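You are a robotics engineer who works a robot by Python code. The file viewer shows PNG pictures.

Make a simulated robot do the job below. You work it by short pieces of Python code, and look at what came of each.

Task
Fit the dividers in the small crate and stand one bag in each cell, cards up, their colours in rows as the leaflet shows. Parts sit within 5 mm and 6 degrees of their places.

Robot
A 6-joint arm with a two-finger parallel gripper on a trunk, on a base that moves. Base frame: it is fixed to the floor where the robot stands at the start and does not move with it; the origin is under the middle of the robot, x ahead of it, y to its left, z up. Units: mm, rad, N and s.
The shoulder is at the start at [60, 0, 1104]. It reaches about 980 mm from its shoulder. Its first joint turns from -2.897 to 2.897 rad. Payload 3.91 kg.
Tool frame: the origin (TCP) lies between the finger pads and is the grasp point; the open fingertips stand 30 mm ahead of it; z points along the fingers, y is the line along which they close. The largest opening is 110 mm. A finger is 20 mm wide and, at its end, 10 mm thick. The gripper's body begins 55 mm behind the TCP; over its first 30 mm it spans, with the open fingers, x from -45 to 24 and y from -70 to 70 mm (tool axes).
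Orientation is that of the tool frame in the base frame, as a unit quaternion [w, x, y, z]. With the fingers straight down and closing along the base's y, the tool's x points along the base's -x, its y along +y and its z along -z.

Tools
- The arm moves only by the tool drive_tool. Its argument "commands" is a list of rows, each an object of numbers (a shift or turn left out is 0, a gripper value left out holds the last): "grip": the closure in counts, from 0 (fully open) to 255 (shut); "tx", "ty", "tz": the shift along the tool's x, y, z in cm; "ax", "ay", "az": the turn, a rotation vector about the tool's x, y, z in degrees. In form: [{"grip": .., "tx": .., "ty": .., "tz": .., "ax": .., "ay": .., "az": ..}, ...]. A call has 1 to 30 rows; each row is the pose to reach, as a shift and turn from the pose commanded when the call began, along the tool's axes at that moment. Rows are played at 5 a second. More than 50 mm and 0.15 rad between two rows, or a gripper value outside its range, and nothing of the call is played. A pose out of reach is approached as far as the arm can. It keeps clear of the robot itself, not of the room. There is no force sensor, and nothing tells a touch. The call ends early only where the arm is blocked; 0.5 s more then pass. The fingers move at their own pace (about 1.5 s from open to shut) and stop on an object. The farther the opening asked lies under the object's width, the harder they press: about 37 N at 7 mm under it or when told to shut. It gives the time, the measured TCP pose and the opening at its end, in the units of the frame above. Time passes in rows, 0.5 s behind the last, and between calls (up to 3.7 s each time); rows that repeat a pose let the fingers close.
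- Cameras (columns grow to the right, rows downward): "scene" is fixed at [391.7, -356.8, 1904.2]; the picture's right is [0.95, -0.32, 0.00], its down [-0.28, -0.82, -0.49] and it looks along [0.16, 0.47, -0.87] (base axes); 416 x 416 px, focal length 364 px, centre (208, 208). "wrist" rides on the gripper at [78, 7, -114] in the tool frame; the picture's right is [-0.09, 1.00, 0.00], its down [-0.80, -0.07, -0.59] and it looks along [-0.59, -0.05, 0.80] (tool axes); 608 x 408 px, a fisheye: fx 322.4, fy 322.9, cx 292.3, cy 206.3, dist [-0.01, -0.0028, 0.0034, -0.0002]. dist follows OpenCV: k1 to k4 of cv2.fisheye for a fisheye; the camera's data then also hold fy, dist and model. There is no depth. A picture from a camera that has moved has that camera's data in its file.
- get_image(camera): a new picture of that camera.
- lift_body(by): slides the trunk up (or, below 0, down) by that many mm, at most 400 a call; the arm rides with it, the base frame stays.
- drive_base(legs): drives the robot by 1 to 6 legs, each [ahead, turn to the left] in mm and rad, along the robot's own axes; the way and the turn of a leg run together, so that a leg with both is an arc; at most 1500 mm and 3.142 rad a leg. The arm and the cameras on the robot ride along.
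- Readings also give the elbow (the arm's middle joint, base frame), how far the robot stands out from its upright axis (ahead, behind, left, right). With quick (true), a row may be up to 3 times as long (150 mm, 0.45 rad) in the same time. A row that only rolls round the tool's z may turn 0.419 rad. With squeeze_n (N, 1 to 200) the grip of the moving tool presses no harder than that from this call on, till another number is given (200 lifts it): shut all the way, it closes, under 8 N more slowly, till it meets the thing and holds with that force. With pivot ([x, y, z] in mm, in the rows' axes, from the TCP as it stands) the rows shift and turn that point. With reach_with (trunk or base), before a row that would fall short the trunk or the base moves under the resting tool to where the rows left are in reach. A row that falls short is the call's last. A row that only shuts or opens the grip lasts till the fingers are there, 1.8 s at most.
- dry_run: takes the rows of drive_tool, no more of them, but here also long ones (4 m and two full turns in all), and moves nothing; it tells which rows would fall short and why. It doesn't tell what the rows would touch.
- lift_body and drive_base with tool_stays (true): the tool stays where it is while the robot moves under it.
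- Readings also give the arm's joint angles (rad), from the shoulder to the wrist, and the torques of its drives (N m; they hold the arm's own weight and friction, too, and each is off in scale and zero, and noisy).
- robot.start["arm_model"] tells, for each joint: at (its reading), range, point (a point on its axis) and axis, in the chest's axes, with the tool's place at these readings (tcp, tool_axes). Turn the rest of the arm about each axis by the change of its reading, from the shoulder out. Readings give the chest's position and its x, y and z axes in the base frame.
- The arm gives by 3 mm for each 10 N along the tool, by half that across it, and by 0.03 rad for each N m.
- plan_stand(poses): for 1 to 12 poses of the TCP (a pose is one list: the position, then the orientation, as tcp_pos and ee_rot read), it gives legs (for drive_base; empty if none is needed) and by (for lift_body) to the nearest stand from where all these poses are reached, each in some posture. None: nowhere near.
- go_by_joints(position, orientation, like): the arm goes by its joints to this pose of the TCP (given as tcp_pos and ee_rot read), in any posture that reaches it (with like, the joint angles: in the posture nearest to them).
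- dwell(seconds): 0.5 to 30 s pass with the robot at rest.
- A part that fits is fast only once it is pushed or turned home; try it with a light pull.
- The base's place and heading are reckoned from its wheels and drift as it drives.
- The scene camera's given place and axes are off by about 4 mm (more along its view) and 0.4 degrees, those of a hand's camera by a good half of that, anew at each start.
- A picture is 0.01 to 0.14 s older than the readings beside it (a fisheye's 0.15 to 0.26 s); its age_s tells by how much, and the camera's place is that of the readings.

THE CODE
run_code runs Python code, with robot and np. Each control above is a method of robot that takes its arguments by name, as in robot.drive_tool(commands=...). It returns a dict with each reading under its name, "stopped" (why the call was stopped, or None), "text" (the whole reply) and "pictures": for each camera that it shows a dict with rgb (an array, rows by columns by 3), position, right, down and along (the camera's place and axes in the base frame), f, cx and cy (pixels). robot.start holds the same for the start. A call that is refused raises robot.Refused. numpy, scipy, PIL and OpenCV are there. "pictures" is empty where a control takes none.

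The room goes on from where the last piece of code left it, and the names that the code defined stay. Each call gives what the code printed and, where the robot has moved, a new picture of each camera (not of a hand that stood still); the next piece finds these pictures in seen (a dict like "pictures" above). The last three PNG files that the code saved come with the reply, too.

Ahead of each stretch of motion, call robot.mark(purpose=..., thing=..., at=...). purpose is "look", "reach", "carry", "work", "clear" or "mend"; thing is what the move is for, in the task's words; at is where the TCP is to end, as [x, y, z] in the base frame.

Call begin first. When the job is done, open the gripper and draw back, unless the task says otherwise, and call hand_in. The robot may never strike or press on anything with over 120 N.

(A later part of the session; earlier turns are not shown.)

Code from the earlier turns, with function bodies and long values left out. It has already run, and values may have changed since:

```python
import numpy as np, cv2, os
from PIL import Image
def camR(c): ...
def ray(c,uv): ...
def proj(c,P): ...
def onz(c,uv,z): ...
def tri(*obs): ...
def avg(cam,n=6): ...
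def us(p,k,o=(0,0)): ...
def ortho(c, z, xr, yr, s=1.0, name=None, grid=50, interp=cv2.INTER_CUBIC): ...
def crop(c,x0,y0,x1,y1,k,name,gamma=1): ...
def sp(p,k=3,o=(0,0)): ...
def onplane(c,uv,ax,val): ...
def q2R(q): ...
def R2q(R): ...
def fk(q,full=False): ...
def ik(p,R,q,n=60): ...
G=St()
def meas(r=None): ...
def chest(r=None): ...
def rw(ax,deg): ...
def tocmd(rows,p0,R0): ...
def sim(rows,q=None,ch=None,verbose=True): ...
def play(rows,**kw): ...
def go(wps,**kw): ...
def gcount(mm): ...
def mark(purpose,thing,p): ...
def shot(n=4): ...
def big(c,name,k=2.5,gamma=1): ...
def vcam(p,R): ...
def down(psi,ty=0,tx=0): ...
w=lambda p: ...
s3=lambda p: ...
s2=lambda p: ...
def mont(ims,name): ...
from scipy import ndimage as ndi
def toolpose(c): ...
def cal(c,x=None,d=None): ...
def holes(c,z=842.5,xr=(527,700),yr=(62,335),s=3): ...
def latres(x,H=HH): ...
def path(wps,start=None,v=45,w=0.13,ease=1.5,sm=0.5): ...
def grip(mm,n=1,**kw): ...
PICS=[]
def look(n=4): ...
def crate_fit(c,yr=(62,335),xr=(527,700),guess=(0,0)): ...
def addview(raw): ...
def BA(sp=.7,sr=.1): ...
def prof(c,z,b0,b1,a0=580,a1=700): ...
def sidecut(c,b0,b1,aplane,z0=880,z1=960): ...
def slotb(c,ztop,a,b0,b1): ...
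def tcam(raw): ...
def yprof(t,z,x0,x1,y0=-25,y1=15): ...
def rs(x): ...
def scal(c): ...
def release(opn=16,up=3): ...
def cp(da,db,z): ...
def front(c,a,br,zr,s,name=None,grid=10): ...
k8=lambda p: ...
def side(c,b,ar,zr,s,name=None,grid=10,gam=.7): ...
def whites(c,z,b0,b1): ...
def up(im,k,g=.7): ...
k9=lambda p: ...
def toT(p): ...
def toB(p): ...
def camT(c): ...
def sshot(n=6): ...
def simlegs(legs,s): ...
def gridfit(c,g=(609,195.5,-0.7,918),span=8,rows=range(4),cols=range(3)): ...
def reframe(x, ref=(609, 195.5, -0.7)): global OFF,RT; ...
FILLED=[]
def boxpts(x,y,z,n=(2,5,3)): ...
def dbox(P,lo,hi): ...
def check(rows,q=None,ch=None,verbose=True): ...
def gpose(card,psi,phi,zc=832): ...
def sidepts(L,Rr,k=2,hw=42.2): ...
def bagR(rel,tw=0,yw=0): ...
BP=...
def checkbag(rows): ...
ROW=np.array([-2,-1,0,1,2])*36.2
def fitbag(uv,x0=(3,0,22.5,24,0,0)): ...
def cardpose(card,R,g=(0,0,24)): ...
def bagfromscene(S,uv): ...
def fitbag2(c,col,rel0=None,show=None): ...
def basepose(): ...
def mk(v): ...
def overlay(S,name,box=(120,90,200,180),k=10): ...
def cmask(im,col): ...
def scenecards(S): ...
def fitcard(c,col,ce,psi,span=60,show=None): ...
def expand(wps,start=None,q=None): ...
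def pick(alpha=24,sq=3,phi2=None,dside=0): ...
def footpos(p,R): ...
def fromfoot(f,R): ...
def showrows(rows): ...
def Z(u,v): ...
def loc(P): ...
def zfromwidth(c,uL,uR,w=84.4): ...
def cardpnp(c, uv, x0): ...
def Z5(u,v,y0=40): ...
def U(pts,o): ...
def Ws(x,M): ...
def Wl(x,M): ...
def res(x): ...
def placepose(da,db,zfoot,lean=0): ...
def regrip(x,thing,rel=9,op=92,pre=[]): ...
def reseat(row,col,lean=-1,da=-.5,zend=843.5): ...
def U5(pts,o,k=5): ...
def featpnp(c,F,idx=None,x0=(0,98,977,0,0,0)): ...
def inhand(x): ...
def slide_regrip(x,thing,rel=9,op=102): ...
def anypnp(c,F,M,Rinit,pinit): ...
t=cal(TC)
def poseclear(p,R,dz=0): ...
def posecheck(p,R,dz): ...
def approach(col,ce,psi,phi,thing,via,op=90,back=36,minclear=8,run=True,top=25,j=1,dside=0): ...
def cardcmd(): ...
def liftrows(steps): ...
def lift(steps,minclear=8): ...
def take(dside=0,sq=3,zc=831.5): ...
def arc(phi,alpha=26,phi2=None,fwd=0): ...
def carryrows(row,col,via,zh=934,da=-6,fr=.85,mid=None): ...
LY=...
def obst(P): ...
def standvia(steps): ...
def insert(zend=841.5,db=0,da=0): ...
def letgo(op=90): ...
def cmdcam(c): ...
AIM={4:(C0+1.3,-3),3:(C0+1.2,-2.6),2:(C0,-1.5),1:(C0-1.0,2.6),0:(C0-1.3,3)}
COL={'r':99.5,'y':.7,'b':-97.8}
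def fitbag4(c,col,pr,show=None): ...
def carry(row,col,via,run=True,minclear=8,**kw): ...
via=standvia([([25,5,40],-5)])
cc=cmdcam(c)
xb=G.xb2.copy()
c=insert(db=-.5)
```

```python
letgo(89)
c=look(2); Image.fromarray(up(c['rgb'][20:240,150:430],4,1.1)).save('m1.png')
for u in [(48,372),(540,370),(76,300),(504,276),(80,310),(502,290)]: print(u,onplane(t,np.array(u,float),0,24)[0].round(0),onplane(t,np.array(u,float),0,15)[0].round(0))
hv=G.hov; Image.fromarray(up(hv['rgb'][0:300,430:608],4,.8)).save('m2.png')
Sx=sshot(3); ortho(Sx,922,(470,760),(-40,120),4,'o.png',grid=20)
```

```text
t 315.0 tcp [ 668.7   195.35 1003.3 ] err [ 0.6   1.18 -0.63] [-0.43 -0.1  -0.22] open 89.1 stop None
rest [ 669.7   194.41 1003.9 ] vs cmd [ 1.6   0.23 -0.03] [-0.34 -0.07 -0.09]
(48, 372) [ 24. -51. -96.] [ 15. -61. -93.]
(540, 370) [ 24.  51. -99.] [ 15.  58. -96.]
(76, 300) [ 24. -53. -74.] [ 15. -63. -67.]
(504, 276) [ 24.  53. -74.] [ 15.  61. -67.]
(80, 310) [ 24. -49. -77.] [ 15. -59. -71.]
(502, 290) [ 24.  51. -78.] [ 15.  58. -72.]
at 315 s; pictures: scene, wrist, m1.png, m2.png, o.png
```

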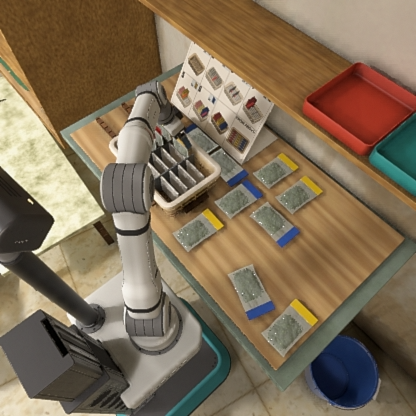

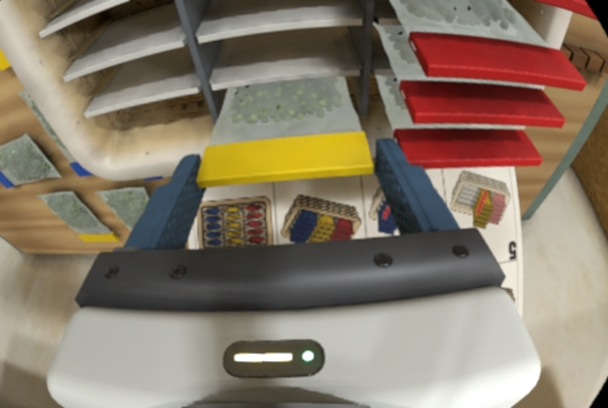

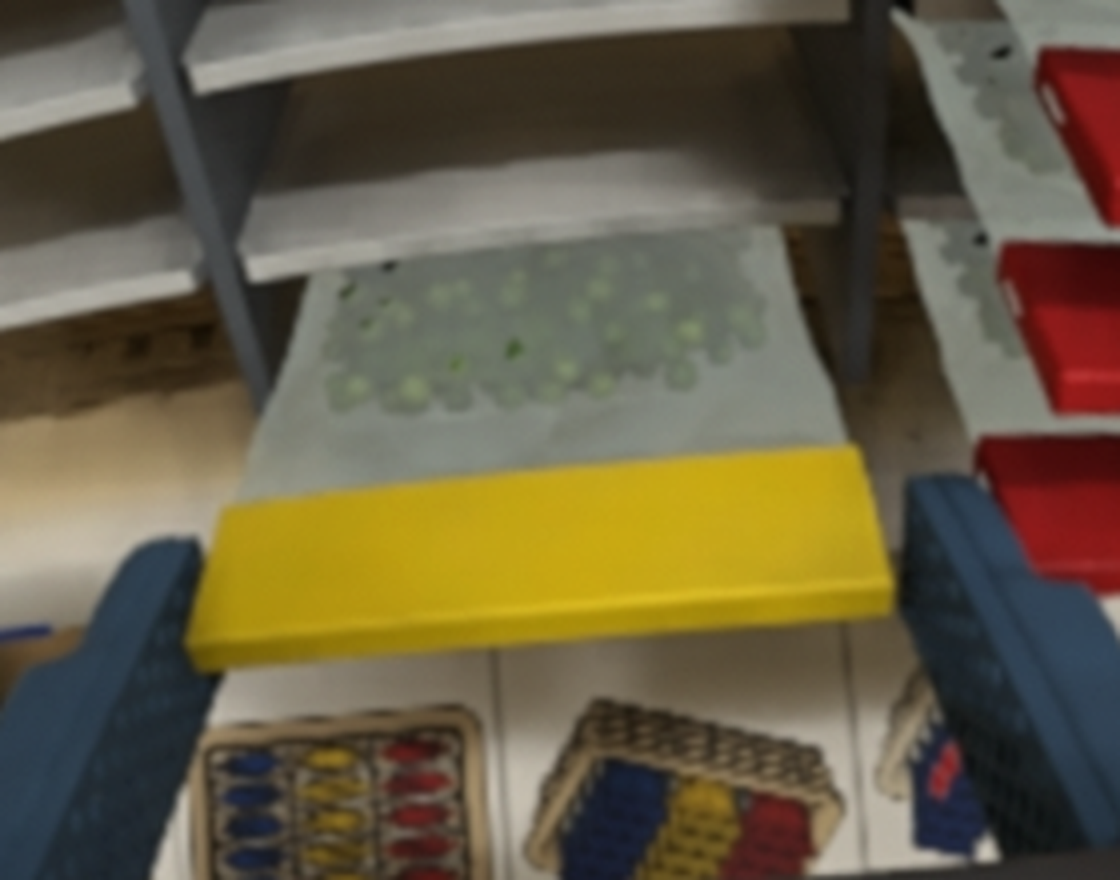

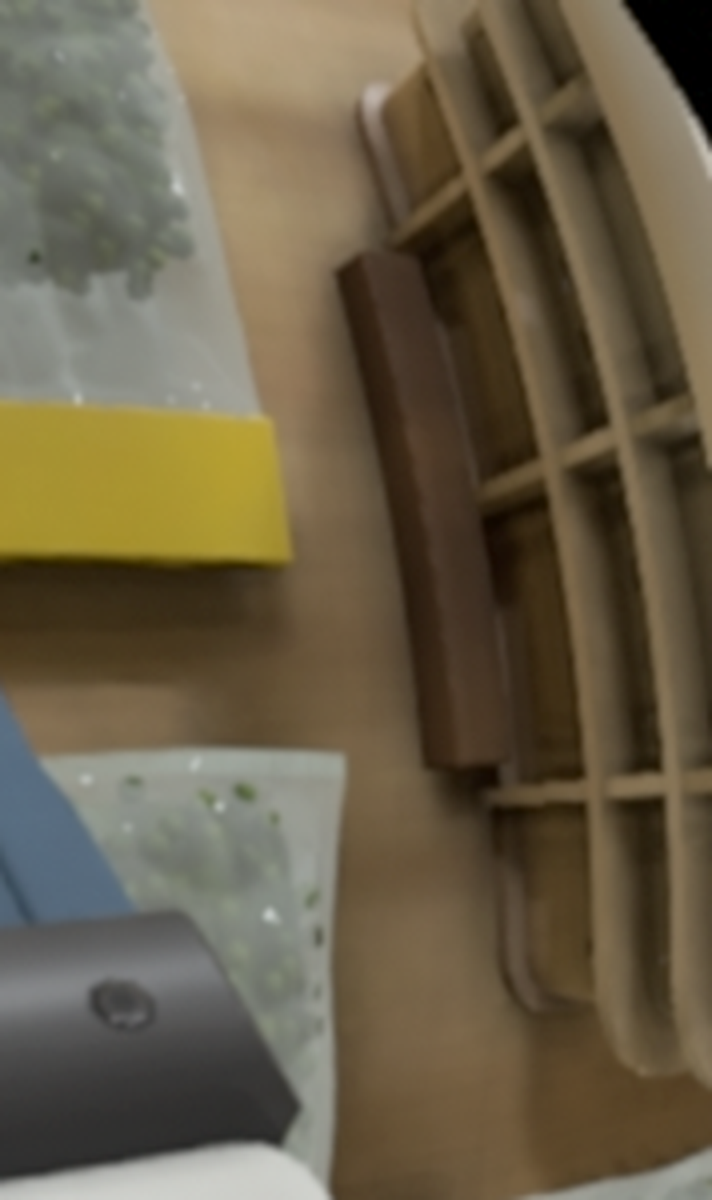

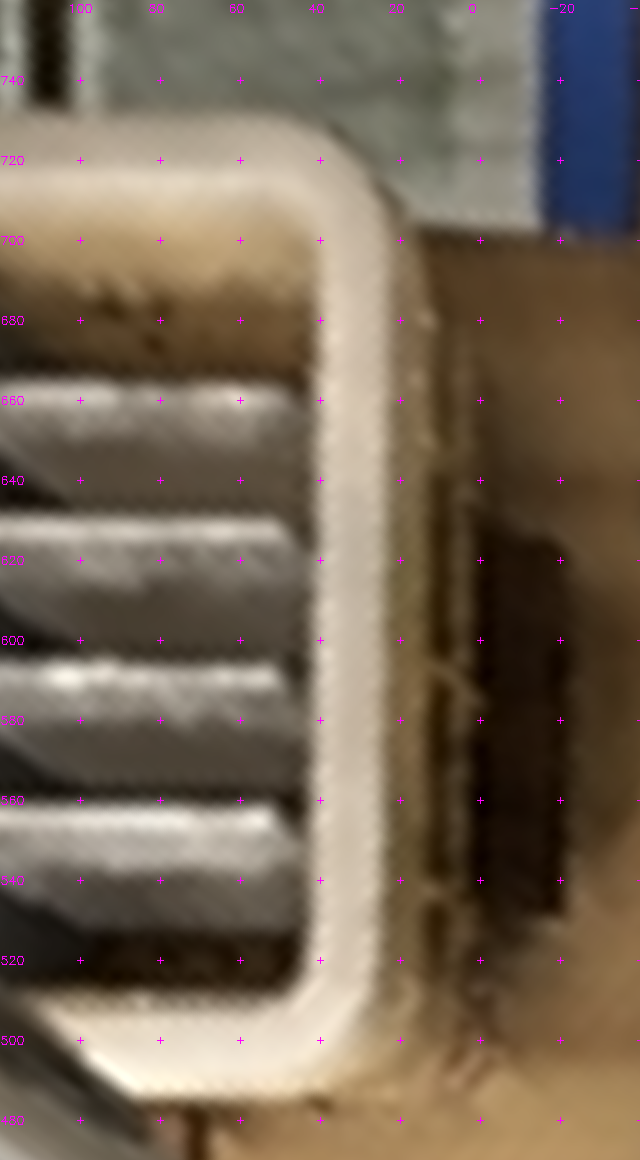

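```python
ly=LY.pop('Y1')
via=[dict(p=G.p+[-6,0,44],v=25),dict(p=G.p+[-10,-45,52]),dict(p=[635,-50,1000],R=down(180,10)),dict(p=[640,-62,950],R=down(179,30),v=30)]
c=approach('y',(606,-55.5),178.5,38,'yellow bag',via,op=93,top=20,j=0,dside=-1.5,minclear=4)
```

```text
n 16 q end [-0.25  0.48  0.    1.88  0.17  1.42  0.19] q4 1.58 1.88 q6 1.04 1.55 q7 0.19 1.0 bad []
  close: {'hand-crate': (7, 15), 'hand-lying': (21, 15)}
  tips 21 zmax 1053.0
t 318.2 tcp [643.62 -58.23 889.1 ] err [ 0.09 -0.24 -1.5 ] [-0.01  0.2   0.02] open 93.1 stop None
rest [643.48 -58.43 890.7 ] vs cmd [-0.05 -0.44  0.1 ] [ 0.14  0.01 -0.11]
card [603.96 -55.73 177.49   0.99] -3.19 moved [-2.04 -0.23]
at 318 s; pictures: scene, wrist, card.png
```

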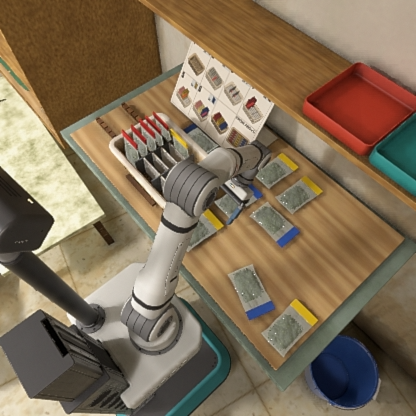

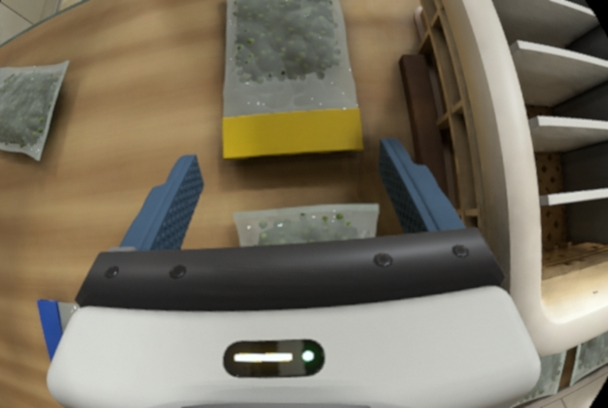

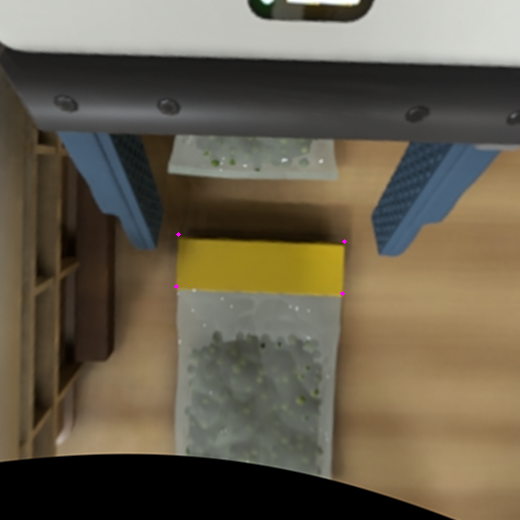

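```python
def cardcmd():
    col=G.job[0]; pt,Rt=toolpose(PICS[-1]); c2=dict(G.hov); d=G.p-pt; d[2]=(d[2]-.3)*.7; c2['position']=c2['position']+d
    x=fitcard(c2,col,G.card[0][:2],G.card[0][2])[0]
    x[:2]+=np.array([np.cos(np.radians(x[2])),np.sin(np.radians(x[2]))])*(2.5 if col=='y' else 1); return x
def planrel(r): G.xb[3]=r; G.bag=(G.xb[:3],bagR(*G.xb[3:]))
def okgrip(): x=G.xb0; assert abs(x[4])<4 and abs(x[0])<6 and x[2]<30 and G.r['opening']>83.5,x
take(dside=-1.2); c=lift(arc(38,27),minclear=4); okgrip(); planrel(17)
via=standvia([([15,-8,50],-4),([40,-4,105],-18)])
rows=carry(3,'y',via,run=False,mid=[610,-15,962])
```

```text
card [604.05 -55.26 177.49   0.98] -3.19 moved [0.1  0.47]
n 5 q end [-0.25  0.47  0.    1.9   0.18  1.41  0.2 ] q4 1.8 1.9 q6 1.41 1.5 q7 0.2 0.21 bad []
  close: {'hand-crate': (7, 4), 'hand-lying': (21, 4)}
t 319.5 tcp [616.86 -56.44 862.1 ] err [0.68 0.55 0.8 ] [ 0.05 -0.    0.25] open 93.1 stop None
t 321.2 tcp [616.62 -57.31 860.7 ] err [ 0.44 -0.32 -0.6 ] [ 0.01  0.01 -0.22] open 84.2 stop None
n 6 q end [-0.26  0.35  0.    1.9   0.18  1.53  0.23] q4 1.89 1.9 q6 1.43 1.53 q7 0.21 0.23 bad []
  close: {'hand-crate': (7, 0)}
t 322.8 tcp [600.98 -56.54 922.  ] err [-0.49 -0.19 -0.59] [ 0.04 -0.   -0.11] open 84.2 stop None
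rest [602.46 -56.57 922.41] vs cmd [ 0.99 -0.23 -0.17] [ 0.01 -0.01 -0.32]
bag [-0.17  0.1  25.91 21.69 -0.87  0.06] -3.66
n 14 q end [-0.88  0.22  0.    1.49 -0.24  1.25  0.96] q4 1.47 1.88 q6 1.25 1.62 q7 0.24 0.96 bad []
  close: {}
  bag close: {}
[604. -59. 941.] [-0.6   0.03 -0.8 ] [480. -53. 840.]
[608. -63. 978.] [-0.56  0.02 -0.83] [489. -58. 871.]
[ 608.  -62. 1015.] [-0.47  0.02 -0.88] [500. -57. 897.]
[ 607.  -59. 1052.] [-0.37  0.02 -0.93] [513. -55. 922.]
[ 622.  -45. 1080.] [-0.25  0.01 -0.97] [545. -42. 940.]
[ 645.  -27. 1102.] [-0.13  0.01 -0.99] [586. -25. 954.]
[ 652.    1. 1115.] [-0.  0. -1.] [613.   3. 960.]
[ 642.   44. 1118.] [ 0.12 -0.   -0.99] [621.  45. 959.]
[ 635.   87. 1118.] [ 0.21 -0.01 -0.98] [629.  88. 958.]
[ 633.  131. 1116.] [ 0.27 -0.01 -0.96] [637. 132. 956.]
[ 634.  168. 1113.] [ 0.29 -0.01 -0.96] [642. 168. 953.]
[ 636.  191. 1106.] [ 0.29 -0.01 -0.96] [643. 191. 946.]
[ 636.  195. 1096.] [ 0.29 -0.01 -0.96] [643. 195. 936.]
[ 636.  195. 1094.] [ 0.29 -0.01 -0.96] [643. 195. 934.]
at 323 s; pictures: scene, wrist, bag.png
```

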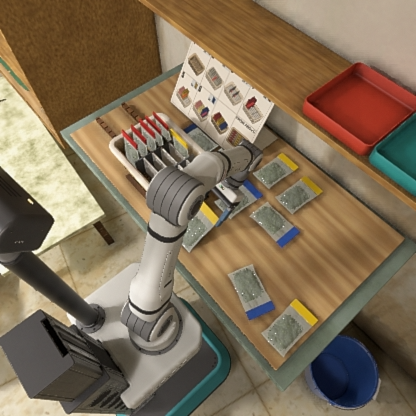

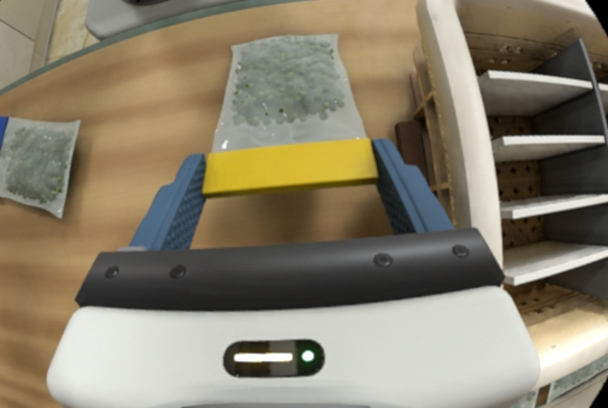

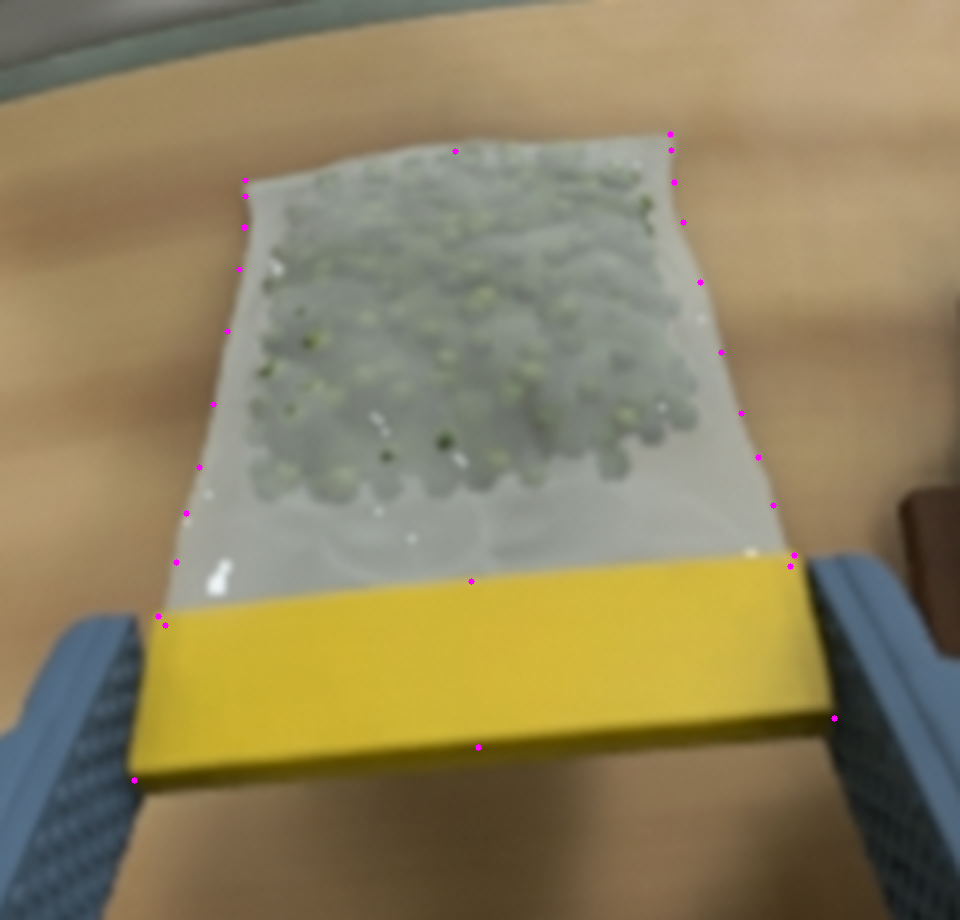

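```python
c=carry(3,'y',via,mid=[610,-15,962])
```

```text
n 14 q end [-0.88  0.22  0.    1.49 -0.24  1.25  0.96] q4 1.47 1.88 q6 1.25 1.62 q7 0.24 0.96 bad []
  close: {}
  bag close: {}
t 325.8 tcp [ 637.19  196.03 1091.6 ] err [ 1.52  1.1  -2.13] [-0.08  0.05  0.32] open 84.1 stop None
rest [ 636.9   194.89 1093.34] vs cmd [ 1.23 -0.04 -0.39] [-0.09 -0.12  0.16]
bag [ 0.16  0.12 25.97 18.09 -1.08  0.06] -3.42
foot [ 30.5   0.8 933.9]
at 326 s; pictures: scene, wrist, bag.png
```

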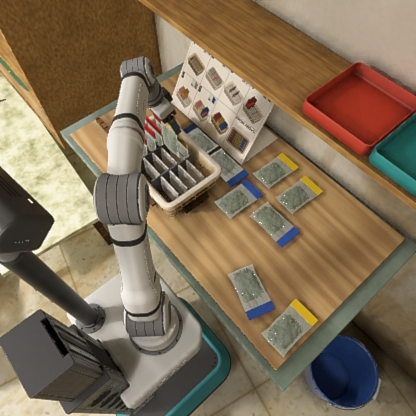

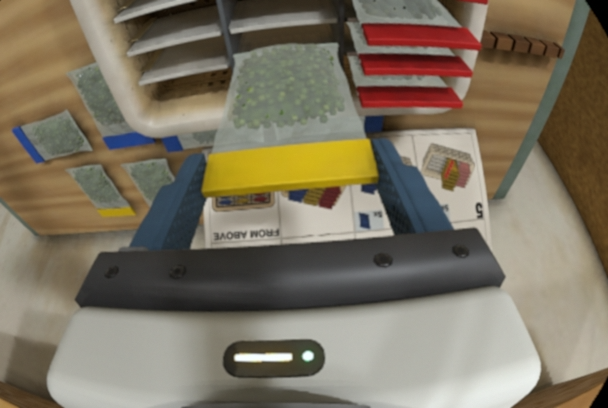

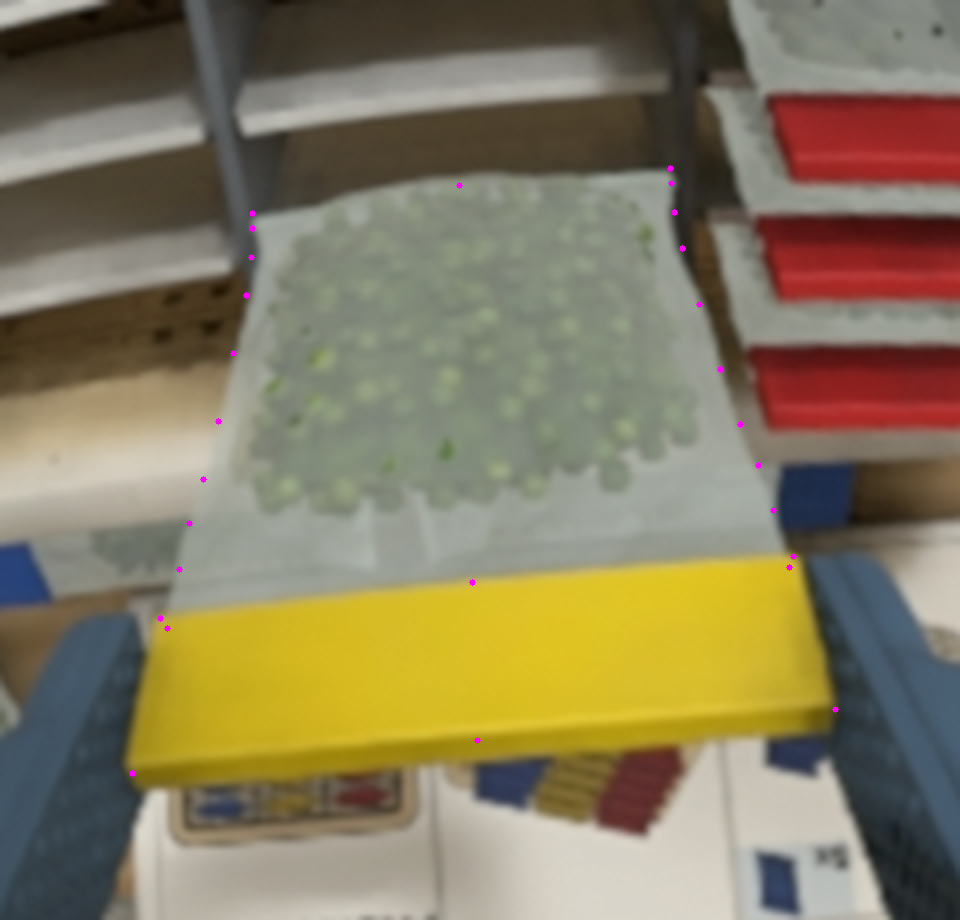

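```python
xb=G.xb2.copy(); xb[3]-=.2; G.bag=(xb[:3],bagR(*xb[3:]))
chov=c
def slip(c0,c1):
    a,b=[cv2.cvtColor(k['rgb'][100:135,232:345].astype(np.uint8),cv2.COLOR_RGB2GRAY).astype(np.float32) for k in (c0,c1)]
    a=a-ndi.gaussian_filter(a,3); b=b-ndi.gaussian_filter(b,3); m=cv2.matchTemplate(b,a[5:-5,5:-5],cv2.TM_CCOEFF_NORMED); i,j=np.unravel_index(m.argmax(),m.shape); print('slip px',j-5,i-5,round(float(m.max()),2)); return abs(i-5)+abs(j-5)
c=insert(db=-.5); slip(chov,c)
```

```text
n 8 q end [-0.91  0.24  0.    1.74 -0.35  0.97  1.11] q4 1.51 1.74 q6 0.97 1.23 q7 0.97 1.11 bad []
  close: {}
t 327.7 tcp [631.99 195.42 999.1 ] err [ 1.46  0.91 -1.64] [-0.    0.25 -0.19] open 84.1 stop None
rest [632.02 194.38 999.74] vs cmd [ 1.49 -0.13 -1.  ] [ 0.15  0.39 -0.2 ]
slip px 0 0 0.92
at 328 s; pictures: scene, wrist, m1.png
```

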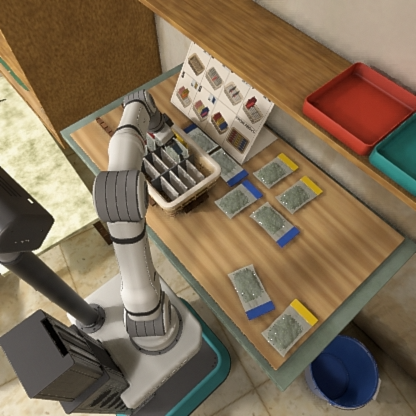

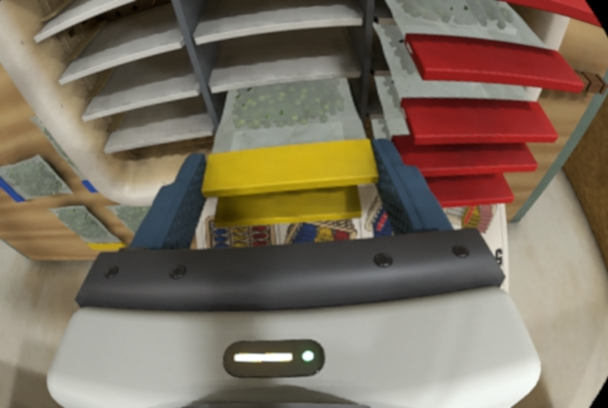

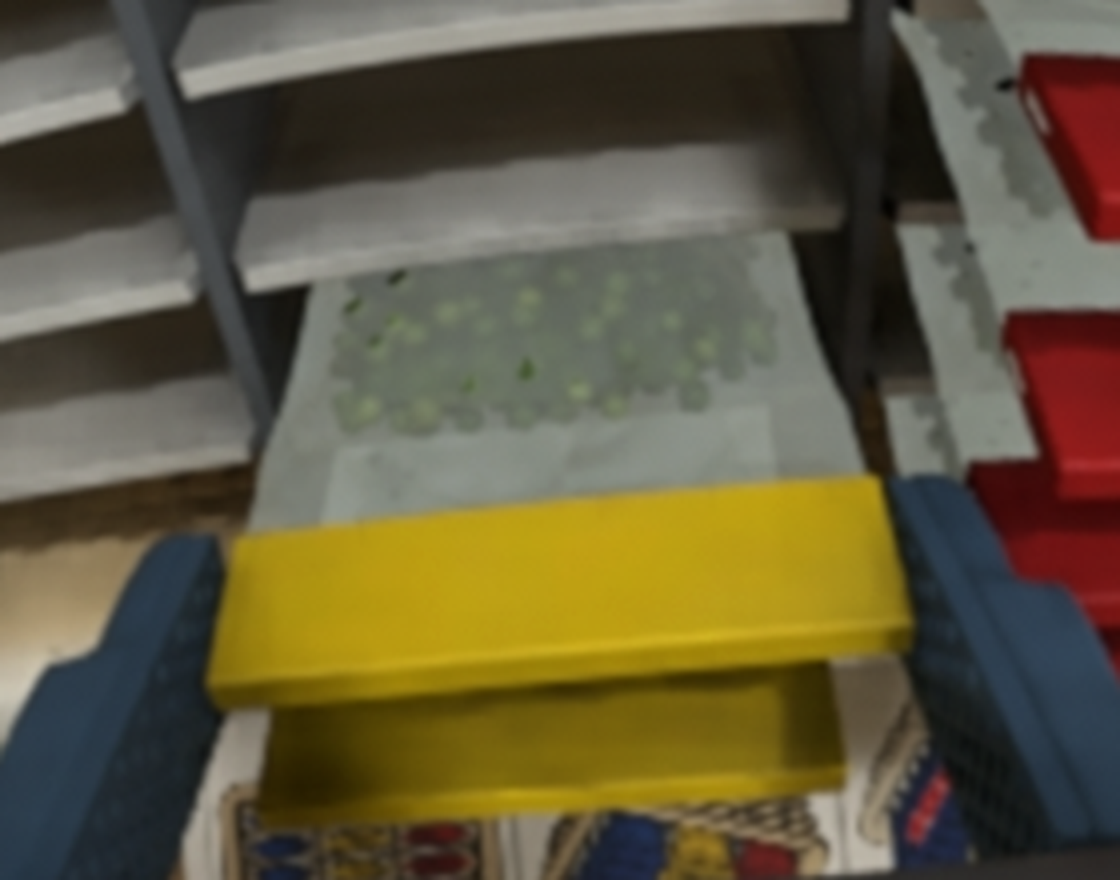

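```python
letgo(89)
c=look(2); Image.fromarray(up(c['rgb'][20:240,150:430],4,1.1)).save('m1.png')
ly=LY.pop('Y3')
via=[dict(p=G.p+[-6,0,44],v=25),dict(p=G.p+[-6,-45,52]),dict(p=[630,-60,1005],R=down(180,5))]
c=approach('y',(603.5,-458),181.5,38,'yellow bag',via,op=96,top=16,j=0)
Sx=sshot(3); Image.fromarray(up(Sx['rgb'][95:200,110:215],9,.9)).save('o.png')
```

```text
t 328.4 tcp [631.58 193.33 999.3 ] err [ 1.05 -1.19 -1.44] [-0.39 -0.03 -0.36] open 89.2 stop None
rest [630.9  195.25 999.83] vs cmd [ 0.37  0.74 -0.91] [-0.19 -0.13 -0.17]
n 22 q end [ 0.5   0.58  0.    1.7  -0.32  1.45 -0.39] q4 1.6 1.96 q6 1.0 1.57 q7 -0.41 1.1 bad []
  close: {}
  tips 23 zmax 1049.0
t 333.0 tcp [ 641.41 -457.06  891.3 ] err [ 0.34 -0.05  0.7 ] [-0.12  0.3  -0.1 ] open 97.0 stop None
rest [ 641.11 -457.63  891.17] vs cmd [ 0.05 -0.61  0.58] [-0.12  0.26 -0.2 ]
card [ 601.96 -456.46  180.15    1.  ] -3.22 moved [-1.54  1.54]
at 333 s; pictures: scene, wrist, m1.png, card.png, o.png
```

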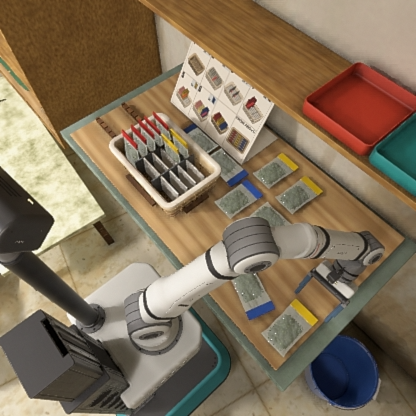

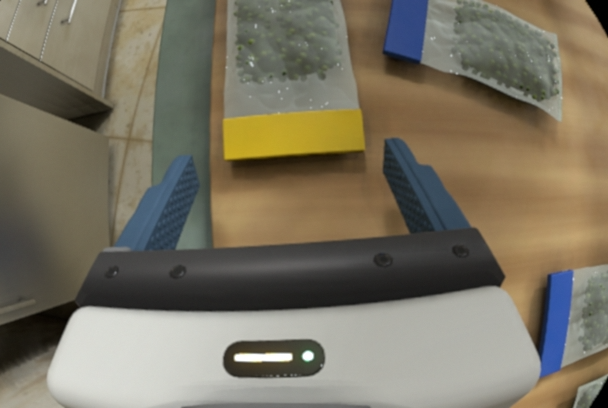

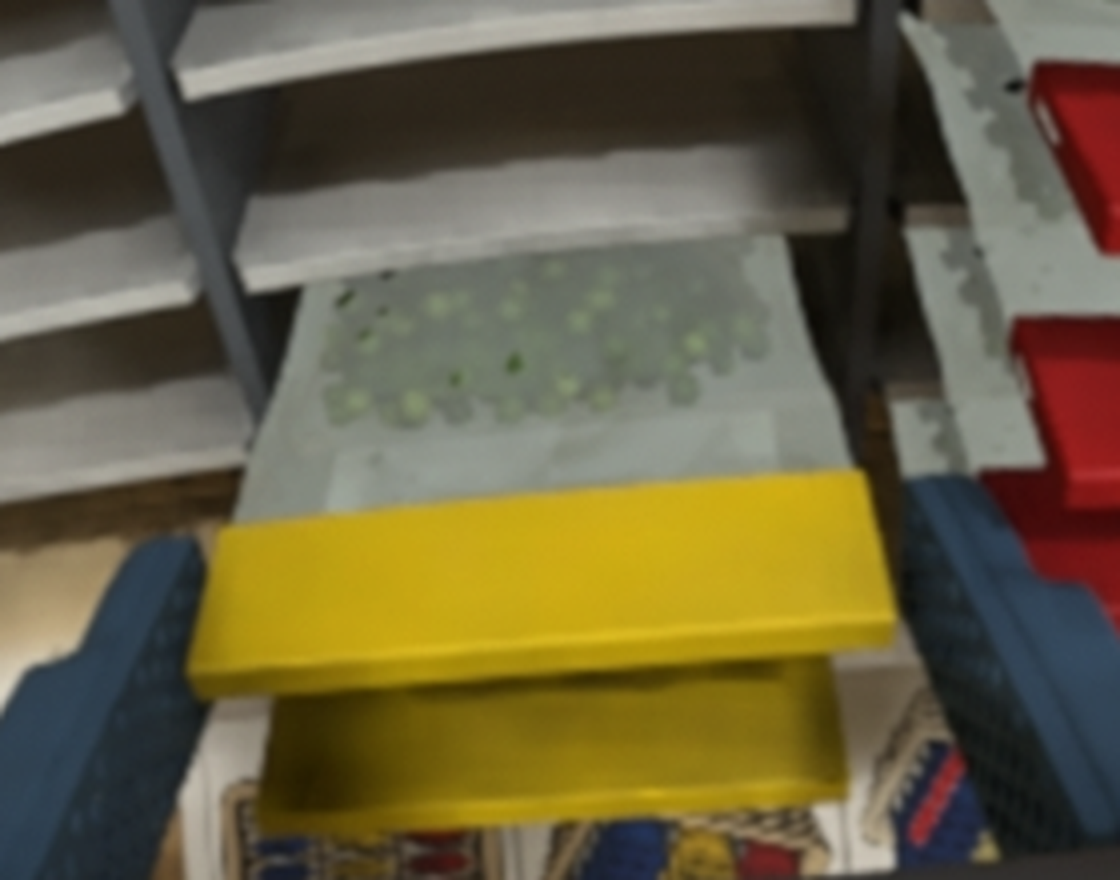

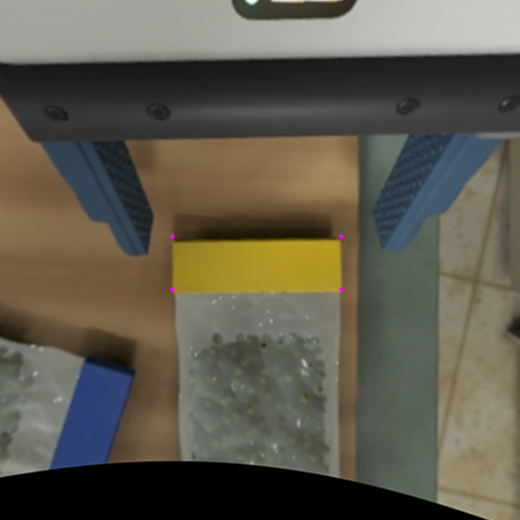

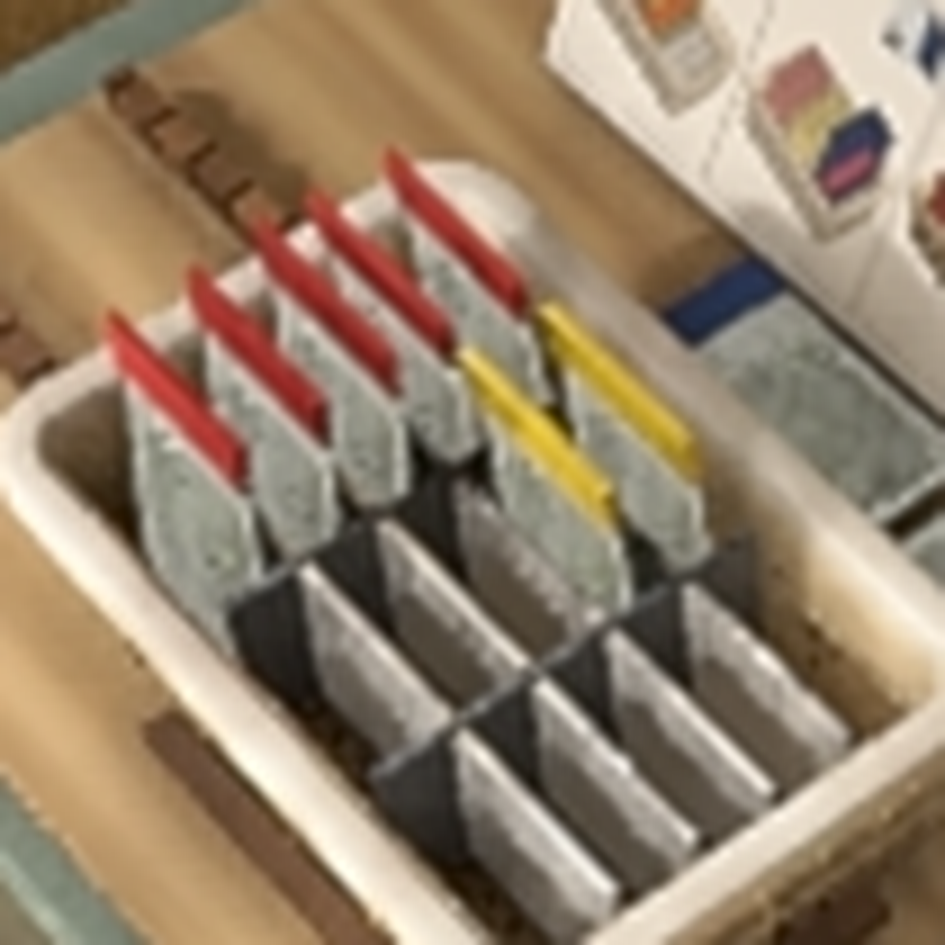

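```python
take(); c=lift(arc(38,27)); okgrip(); planrel(17.5)
via=standvia([([15,8,42],-5)])
c=carry(2,'y',via); chov=c
```

```text
card [ 602.01 -455.74  180.28    0.99] -3.23 moved [0.05 0.72]
n 5 q end [ 0.51  0.58  0.    1.72 -0.31  1.45 -0.38] q4 1.62 1.72 q6 1.45 1.54 q7 -0.4 -0.38 bad []
  close: {}
t 334.3 tcp [ 614.02 -455.78  862.2 ] err [-0.17 -0.1   0.9 ] [ 0.    0.42 -0.4 ] open 96.4 stop None
t 336.3 tcp [ 613.83 -455.7   862.2 ] err [-0.36 -0.02  0.9 ] [-0.01  0.16  0.06] open 84.3 stop None
n 6 q end [ 0.52  0.47  0.    1.71 -0.32  1.56 -0.43] q4 1.7 1.71 q6 1.47 1.56 q7 -0.43 -0.39 bad []
  close: {}
t 338.0 tcp [ 598.74 -454.39  922.9 ] err [-0.74  1.36  0.31] [-0.01  0.16  0.06] open 84.3 stop None
rest [ 598.67 -456.82  922.22] vs cmd [-0.81 -1.07 -0.36] [ 0.13  0.16 -0.04]
bag [-0.62 -0.18 23.82 18.96  1.07 -0.06] -3.75
n 20 q end [-0.94  0.16  0.    1.58 -0.26  1.22  1.  ] q4 1.56 1.9 q6 1.22 1.6 q7 -0.45 1.0 bad []
  close: {}
  bag close: {}
t 342.2 tcp [ 599.42  196.42 1089.4 ] err [-0.04  0.92 -2.14] [-0.09 -0.05  0.02] open 84.0 stop None
rest [ 599.98  195.26 1089.7 ] vs cmd [ 0.52 -0.24 -1.84] [0.06 0.19 0.08]
bag [-0.26 -0.13 23.99 13.77  0.77 -0.09] -2.99
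foot [  5.7   1.  934. ]
at 342 s; pictures: scene, wrist, bag.png
```

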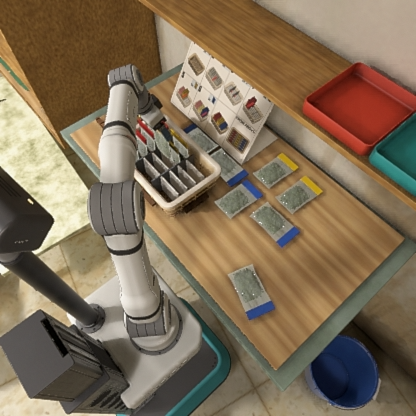

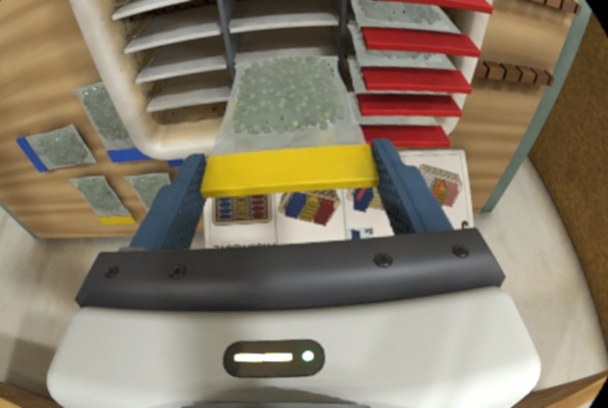

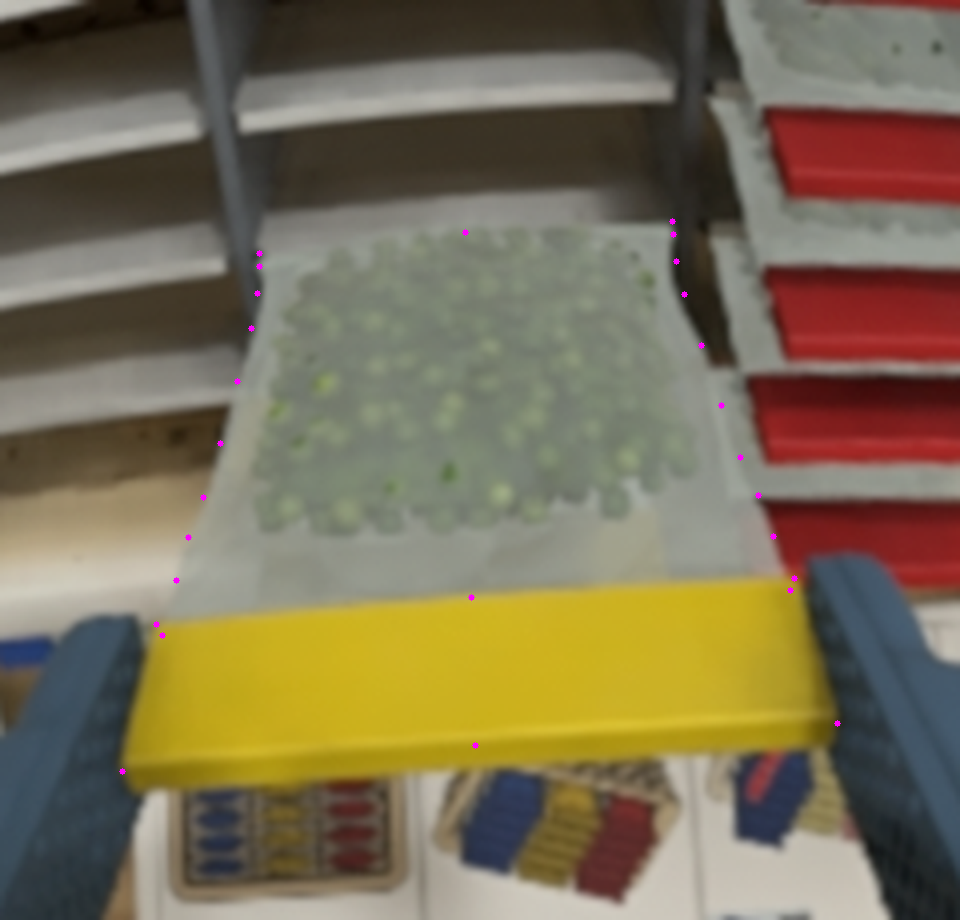

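```python
xb=G.xb2.copy(); xb[3]-=.2; G.bag=(xb[:3],bagR(*xb[3:]))
c=insert(db=-.3); slip(chov,c)
```

```text
n 8 q end [-0.93  0.21  0.    1.76 -0.25  1.02  1.04] q4 1.57 1.76 q6 1.02 1.24 q7 0.96 1.04 bad []
  close: {}
t 344.1 tcp [598.25 195.38 997.8 ] err [ 0.07  0.12 -1.75] [-0.09  0.02 -0.11] open 84.0 stop None
rest [600.05 195.42 998.29] vs cmd [ 1.87  0.17 -1.26] [ 0.    0.03 -0.1 ]
slip px 0 0 0.93
at 344 s; pictures: scene, wrist, m1.png
```

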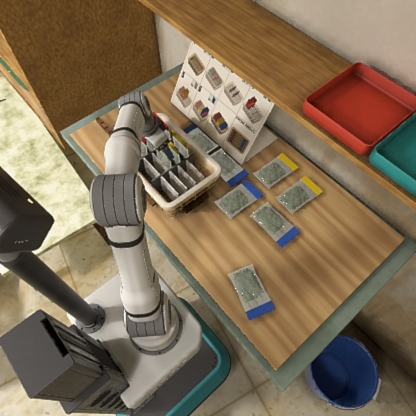

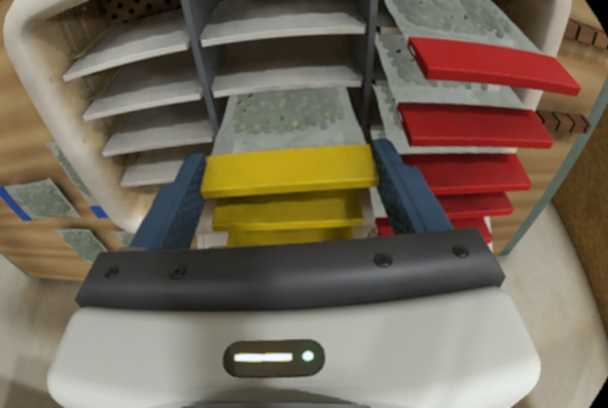

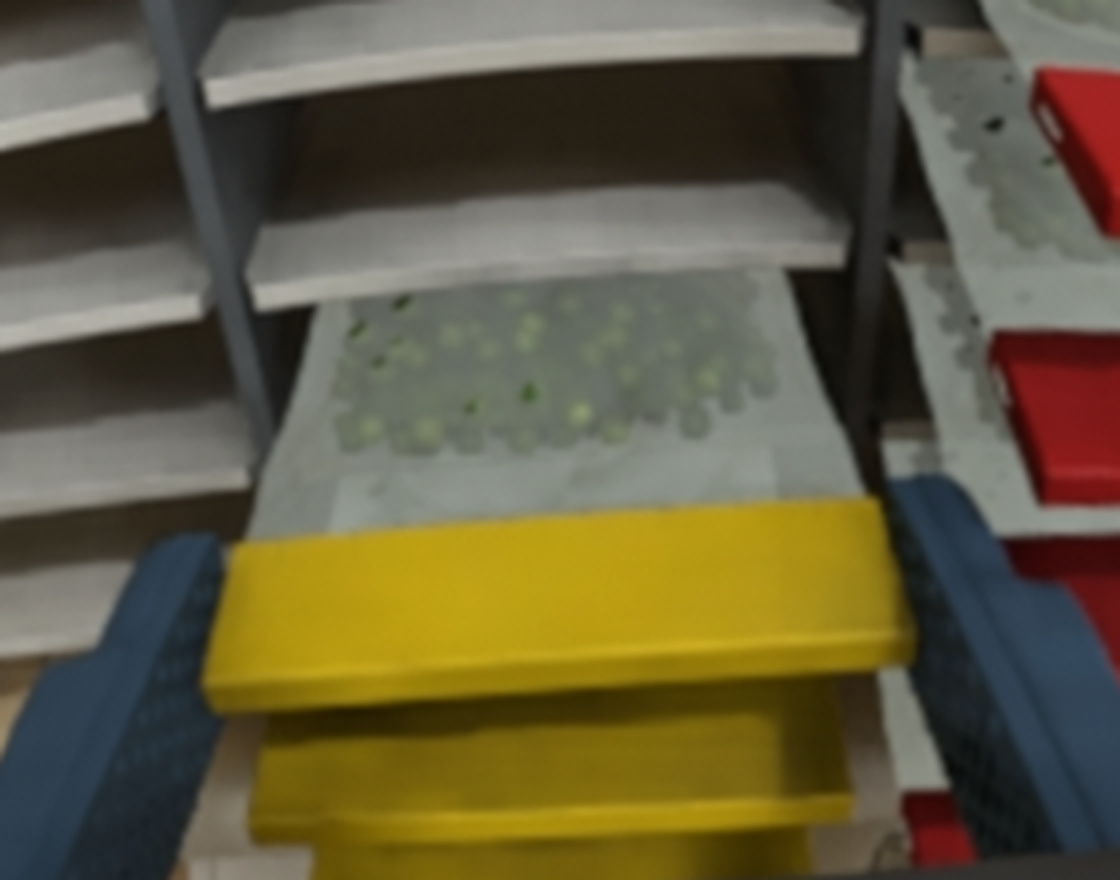

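```python
letgo(89)
c=look(2); Image.fromarray(up(c['rgb'][20:240,150:430],4,1.1)).save('m1.png')
ly=LY.pop('Y5')
via=[dict(p=G.p+[-6,0,44],v=25),dict(p=G.p+[4,-45,52]),dict(p=[690,-60,1000],R=down(180,-22)),dict(p=[800,-150,925],R=down(179,-20))]
rows=approach('y',(952,-182),177.7,-14,'yellow bag',via,op=96,top=8,j=0,run=False)
def drylift(ce,psi,phi,steps,q=None):
    p,R,s=gpose(ce,psi,phi,830.7); G.tk=(np.array(ce,float),psi,phi,s); g0=(G.p,G.R,G.r); G.p,G.R=p,R
    cp_,cR=chest(); v=cR.T@(p-cp_); q=ik(v,cR.T@R,np.array([-np.arctan2(v[1],v[0]-60),.9,0,1.,0,1.,0]))[0] if q is None else q
    G.r=dict(G.r); G.r['joint angles']=q
    try: rows=liftrows(steps); check(rows)
    finally: G.p,G.R,G.r=g0
    for p_,R_,_ in rows:
        cd=p_+R_[:,2]*s; al=min(np.radians(35),np.arcsin(min(1,(cd[2]-831)/135))); d=np.array([np.cos(np.radians(psi)),np.sin(np.radians(psi)),0])
        Rb=down(psi,90-np.degrees(al)); P=BP@Rb.T+cd; print(p_.round(),R_[:,2].round(2),'foot',(cd+Rb[:,2]*135).round(),{k:round(v.min()) for k,v in obst(P).items() if v.min()<30})
FARH=[(5,24,-14,0,11),(14,70,-25,0,22),(30,104,-36,0,25),(130,108,-30),(225,108,-3),(290,110,22),(298,111,24,0,8)]
drylift((952,-182),177.7,-14,FARH)
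```

```text
t 345.5 tcp [598.47 195.4  998.2 ] err [ 0.29  0.14 -1.35] [ 0.03  0.   -0.09] open 91.5 stop None
rest [600.14 195.47 998.68] vs cmd [ 1.95  0.21 -0.87] [ 0.07  0.04 -0.11]
n 19 q end [-0.01  0.73  0.    1.32 -0.02  0.85  0.06] q4 1.32 2.05 q6 0.62 1.12 q7 0.06 1.03 bad []
  close: {'fore-shelf': (21, 14)}
  tips 19 zmax 1049.0
n 19 q end [-0.03  0.27  0.    1.79  0.03  1.5   0.06] q4 1.32 1.91 q6 0.44 1.5 q7 0.06 0.12 bad []
  close: {'wrist-shelf': (14, 16), 'fore-shelf': (14, 16)}
[ 946. -182.  867.] [ 0.24 -0.01 -0.97] foot [ 817. -177.  831.] {'table': -7, 'lying': 24}
[ 944. -182.  877.] [ 0.24 -0.01 -0.97] foot [ 817. -177.  831.] {'table': -5, 'lying': 24}
[ 941. -182.  890.] [ 0.26 -0.01 -0.97] foot [ 817. -177.  831.] {'table': -2, 'lying': 24}
[ 936. -181.  909.] [ 0.33 -0.01 -0.94] foot [ 821. -177.  831.] {'table': 1, 'lying': 28}
[ 929. -181.  929.] [ 0.42 -0.02 -0.91] foot [ 827. -177.  833.] {'table': 3}
[ 918. -181.  949.] [ 0.52 -0.02 -0.85] foot [ 818. -177.  854.] {'table': 24, 'lying': 26}
[ 901. -180.  963.] [ 0.58 -0.02 -0.82] foot [ 802. -176.  869.] {'lying': 16}
[ 873. -179.  965.] [ 0.55 -0.02 -0.83] foot [ 773. -175.  871.] {'lying': 15}
[ 844. -178.  966.] [ 0.53 -0.02 -0.85] foot [ 745. -174.  872.] {'lying': 16}
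[ 816. -177.  968.] [ 0.5  -0.02 -0.87] foot [ 716. -173.  873.] {'lying': 17}
[ 793. -176.  969.] [ 0.41 -0.02 -0.91] foot [ 690. -171.  873.] {'lying': 21}
[ 770. -175.  969.] [ 0.29 -0.01 -0.96] foot [ 666. -170.  873.] {'lying': 25}
[ 748. -174.  970.] [ 0.17 -0.01 -0.99] foot [ 641. -169.  873.] {}
[ 726. -173.  971.] [ 0.05 -0.   -1.  ] foot [ 617. -169.  873.] {}
[ 710. -172.  971.] [-0.08  0.   -1.  ] foot [ 598. -168.  873.] {}
[ 694. -172.  971.] [-0.2   0.01 -0.98] foot [ 579. -167.  874.] {}
[ 678. -171.  971.] [-0.32  0.01 -0.95] foot [ 561. -166.  875.] {}
[ 666. -171.  972.] [-0.39  0.02 -0.92] foot [ 548. -166.  876.] {}
[ 663. -170.  972.] [-0.41  0.02 -0.91] foot [ 544. -166.  876.] {}
at 346 s; pictures: scene, wrist, m1.png
```

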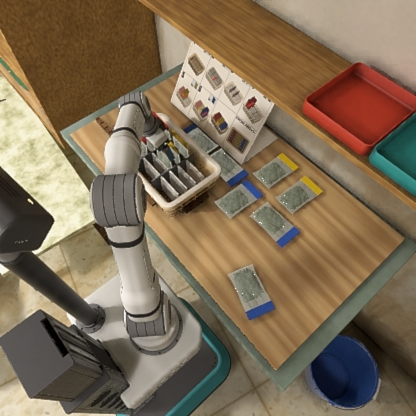

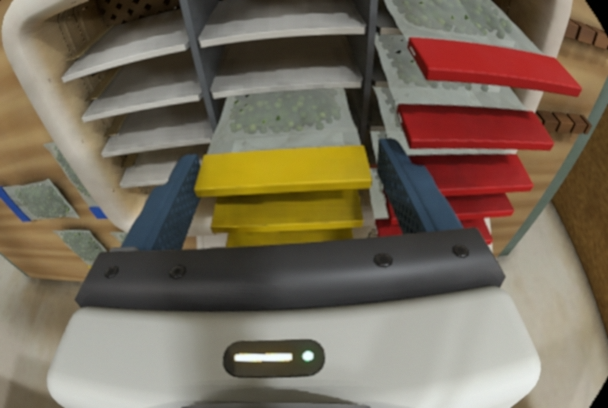

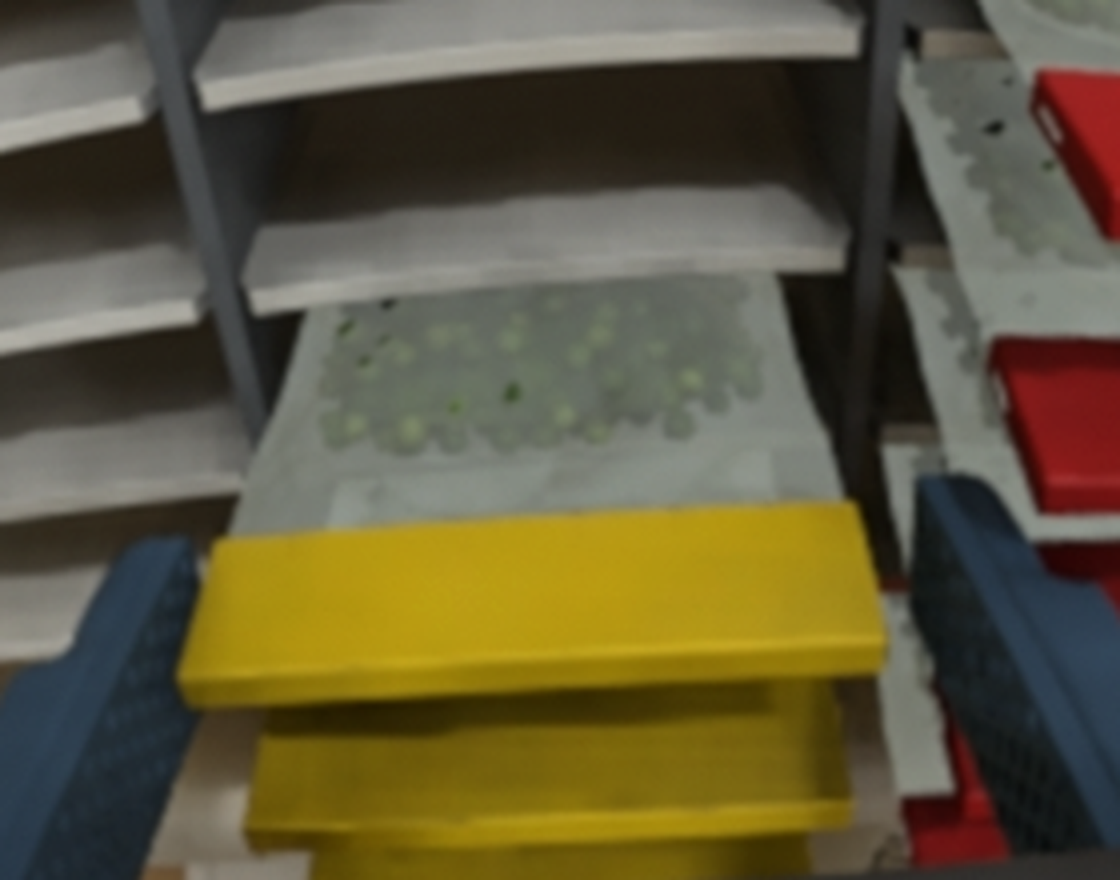

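```python
Sx=sshot(3); Image.fromarray(up(Sx['rgb'][95:200,110:215],9,.9)).save('o.png')
Image.fromarray(np.vstack([up(k['rgb'][20:260,330:600],3,1.1) for k in (chov,c)])).save('m2.png')
```

```text
at 346 s; pictures: o.png, m2.png
```

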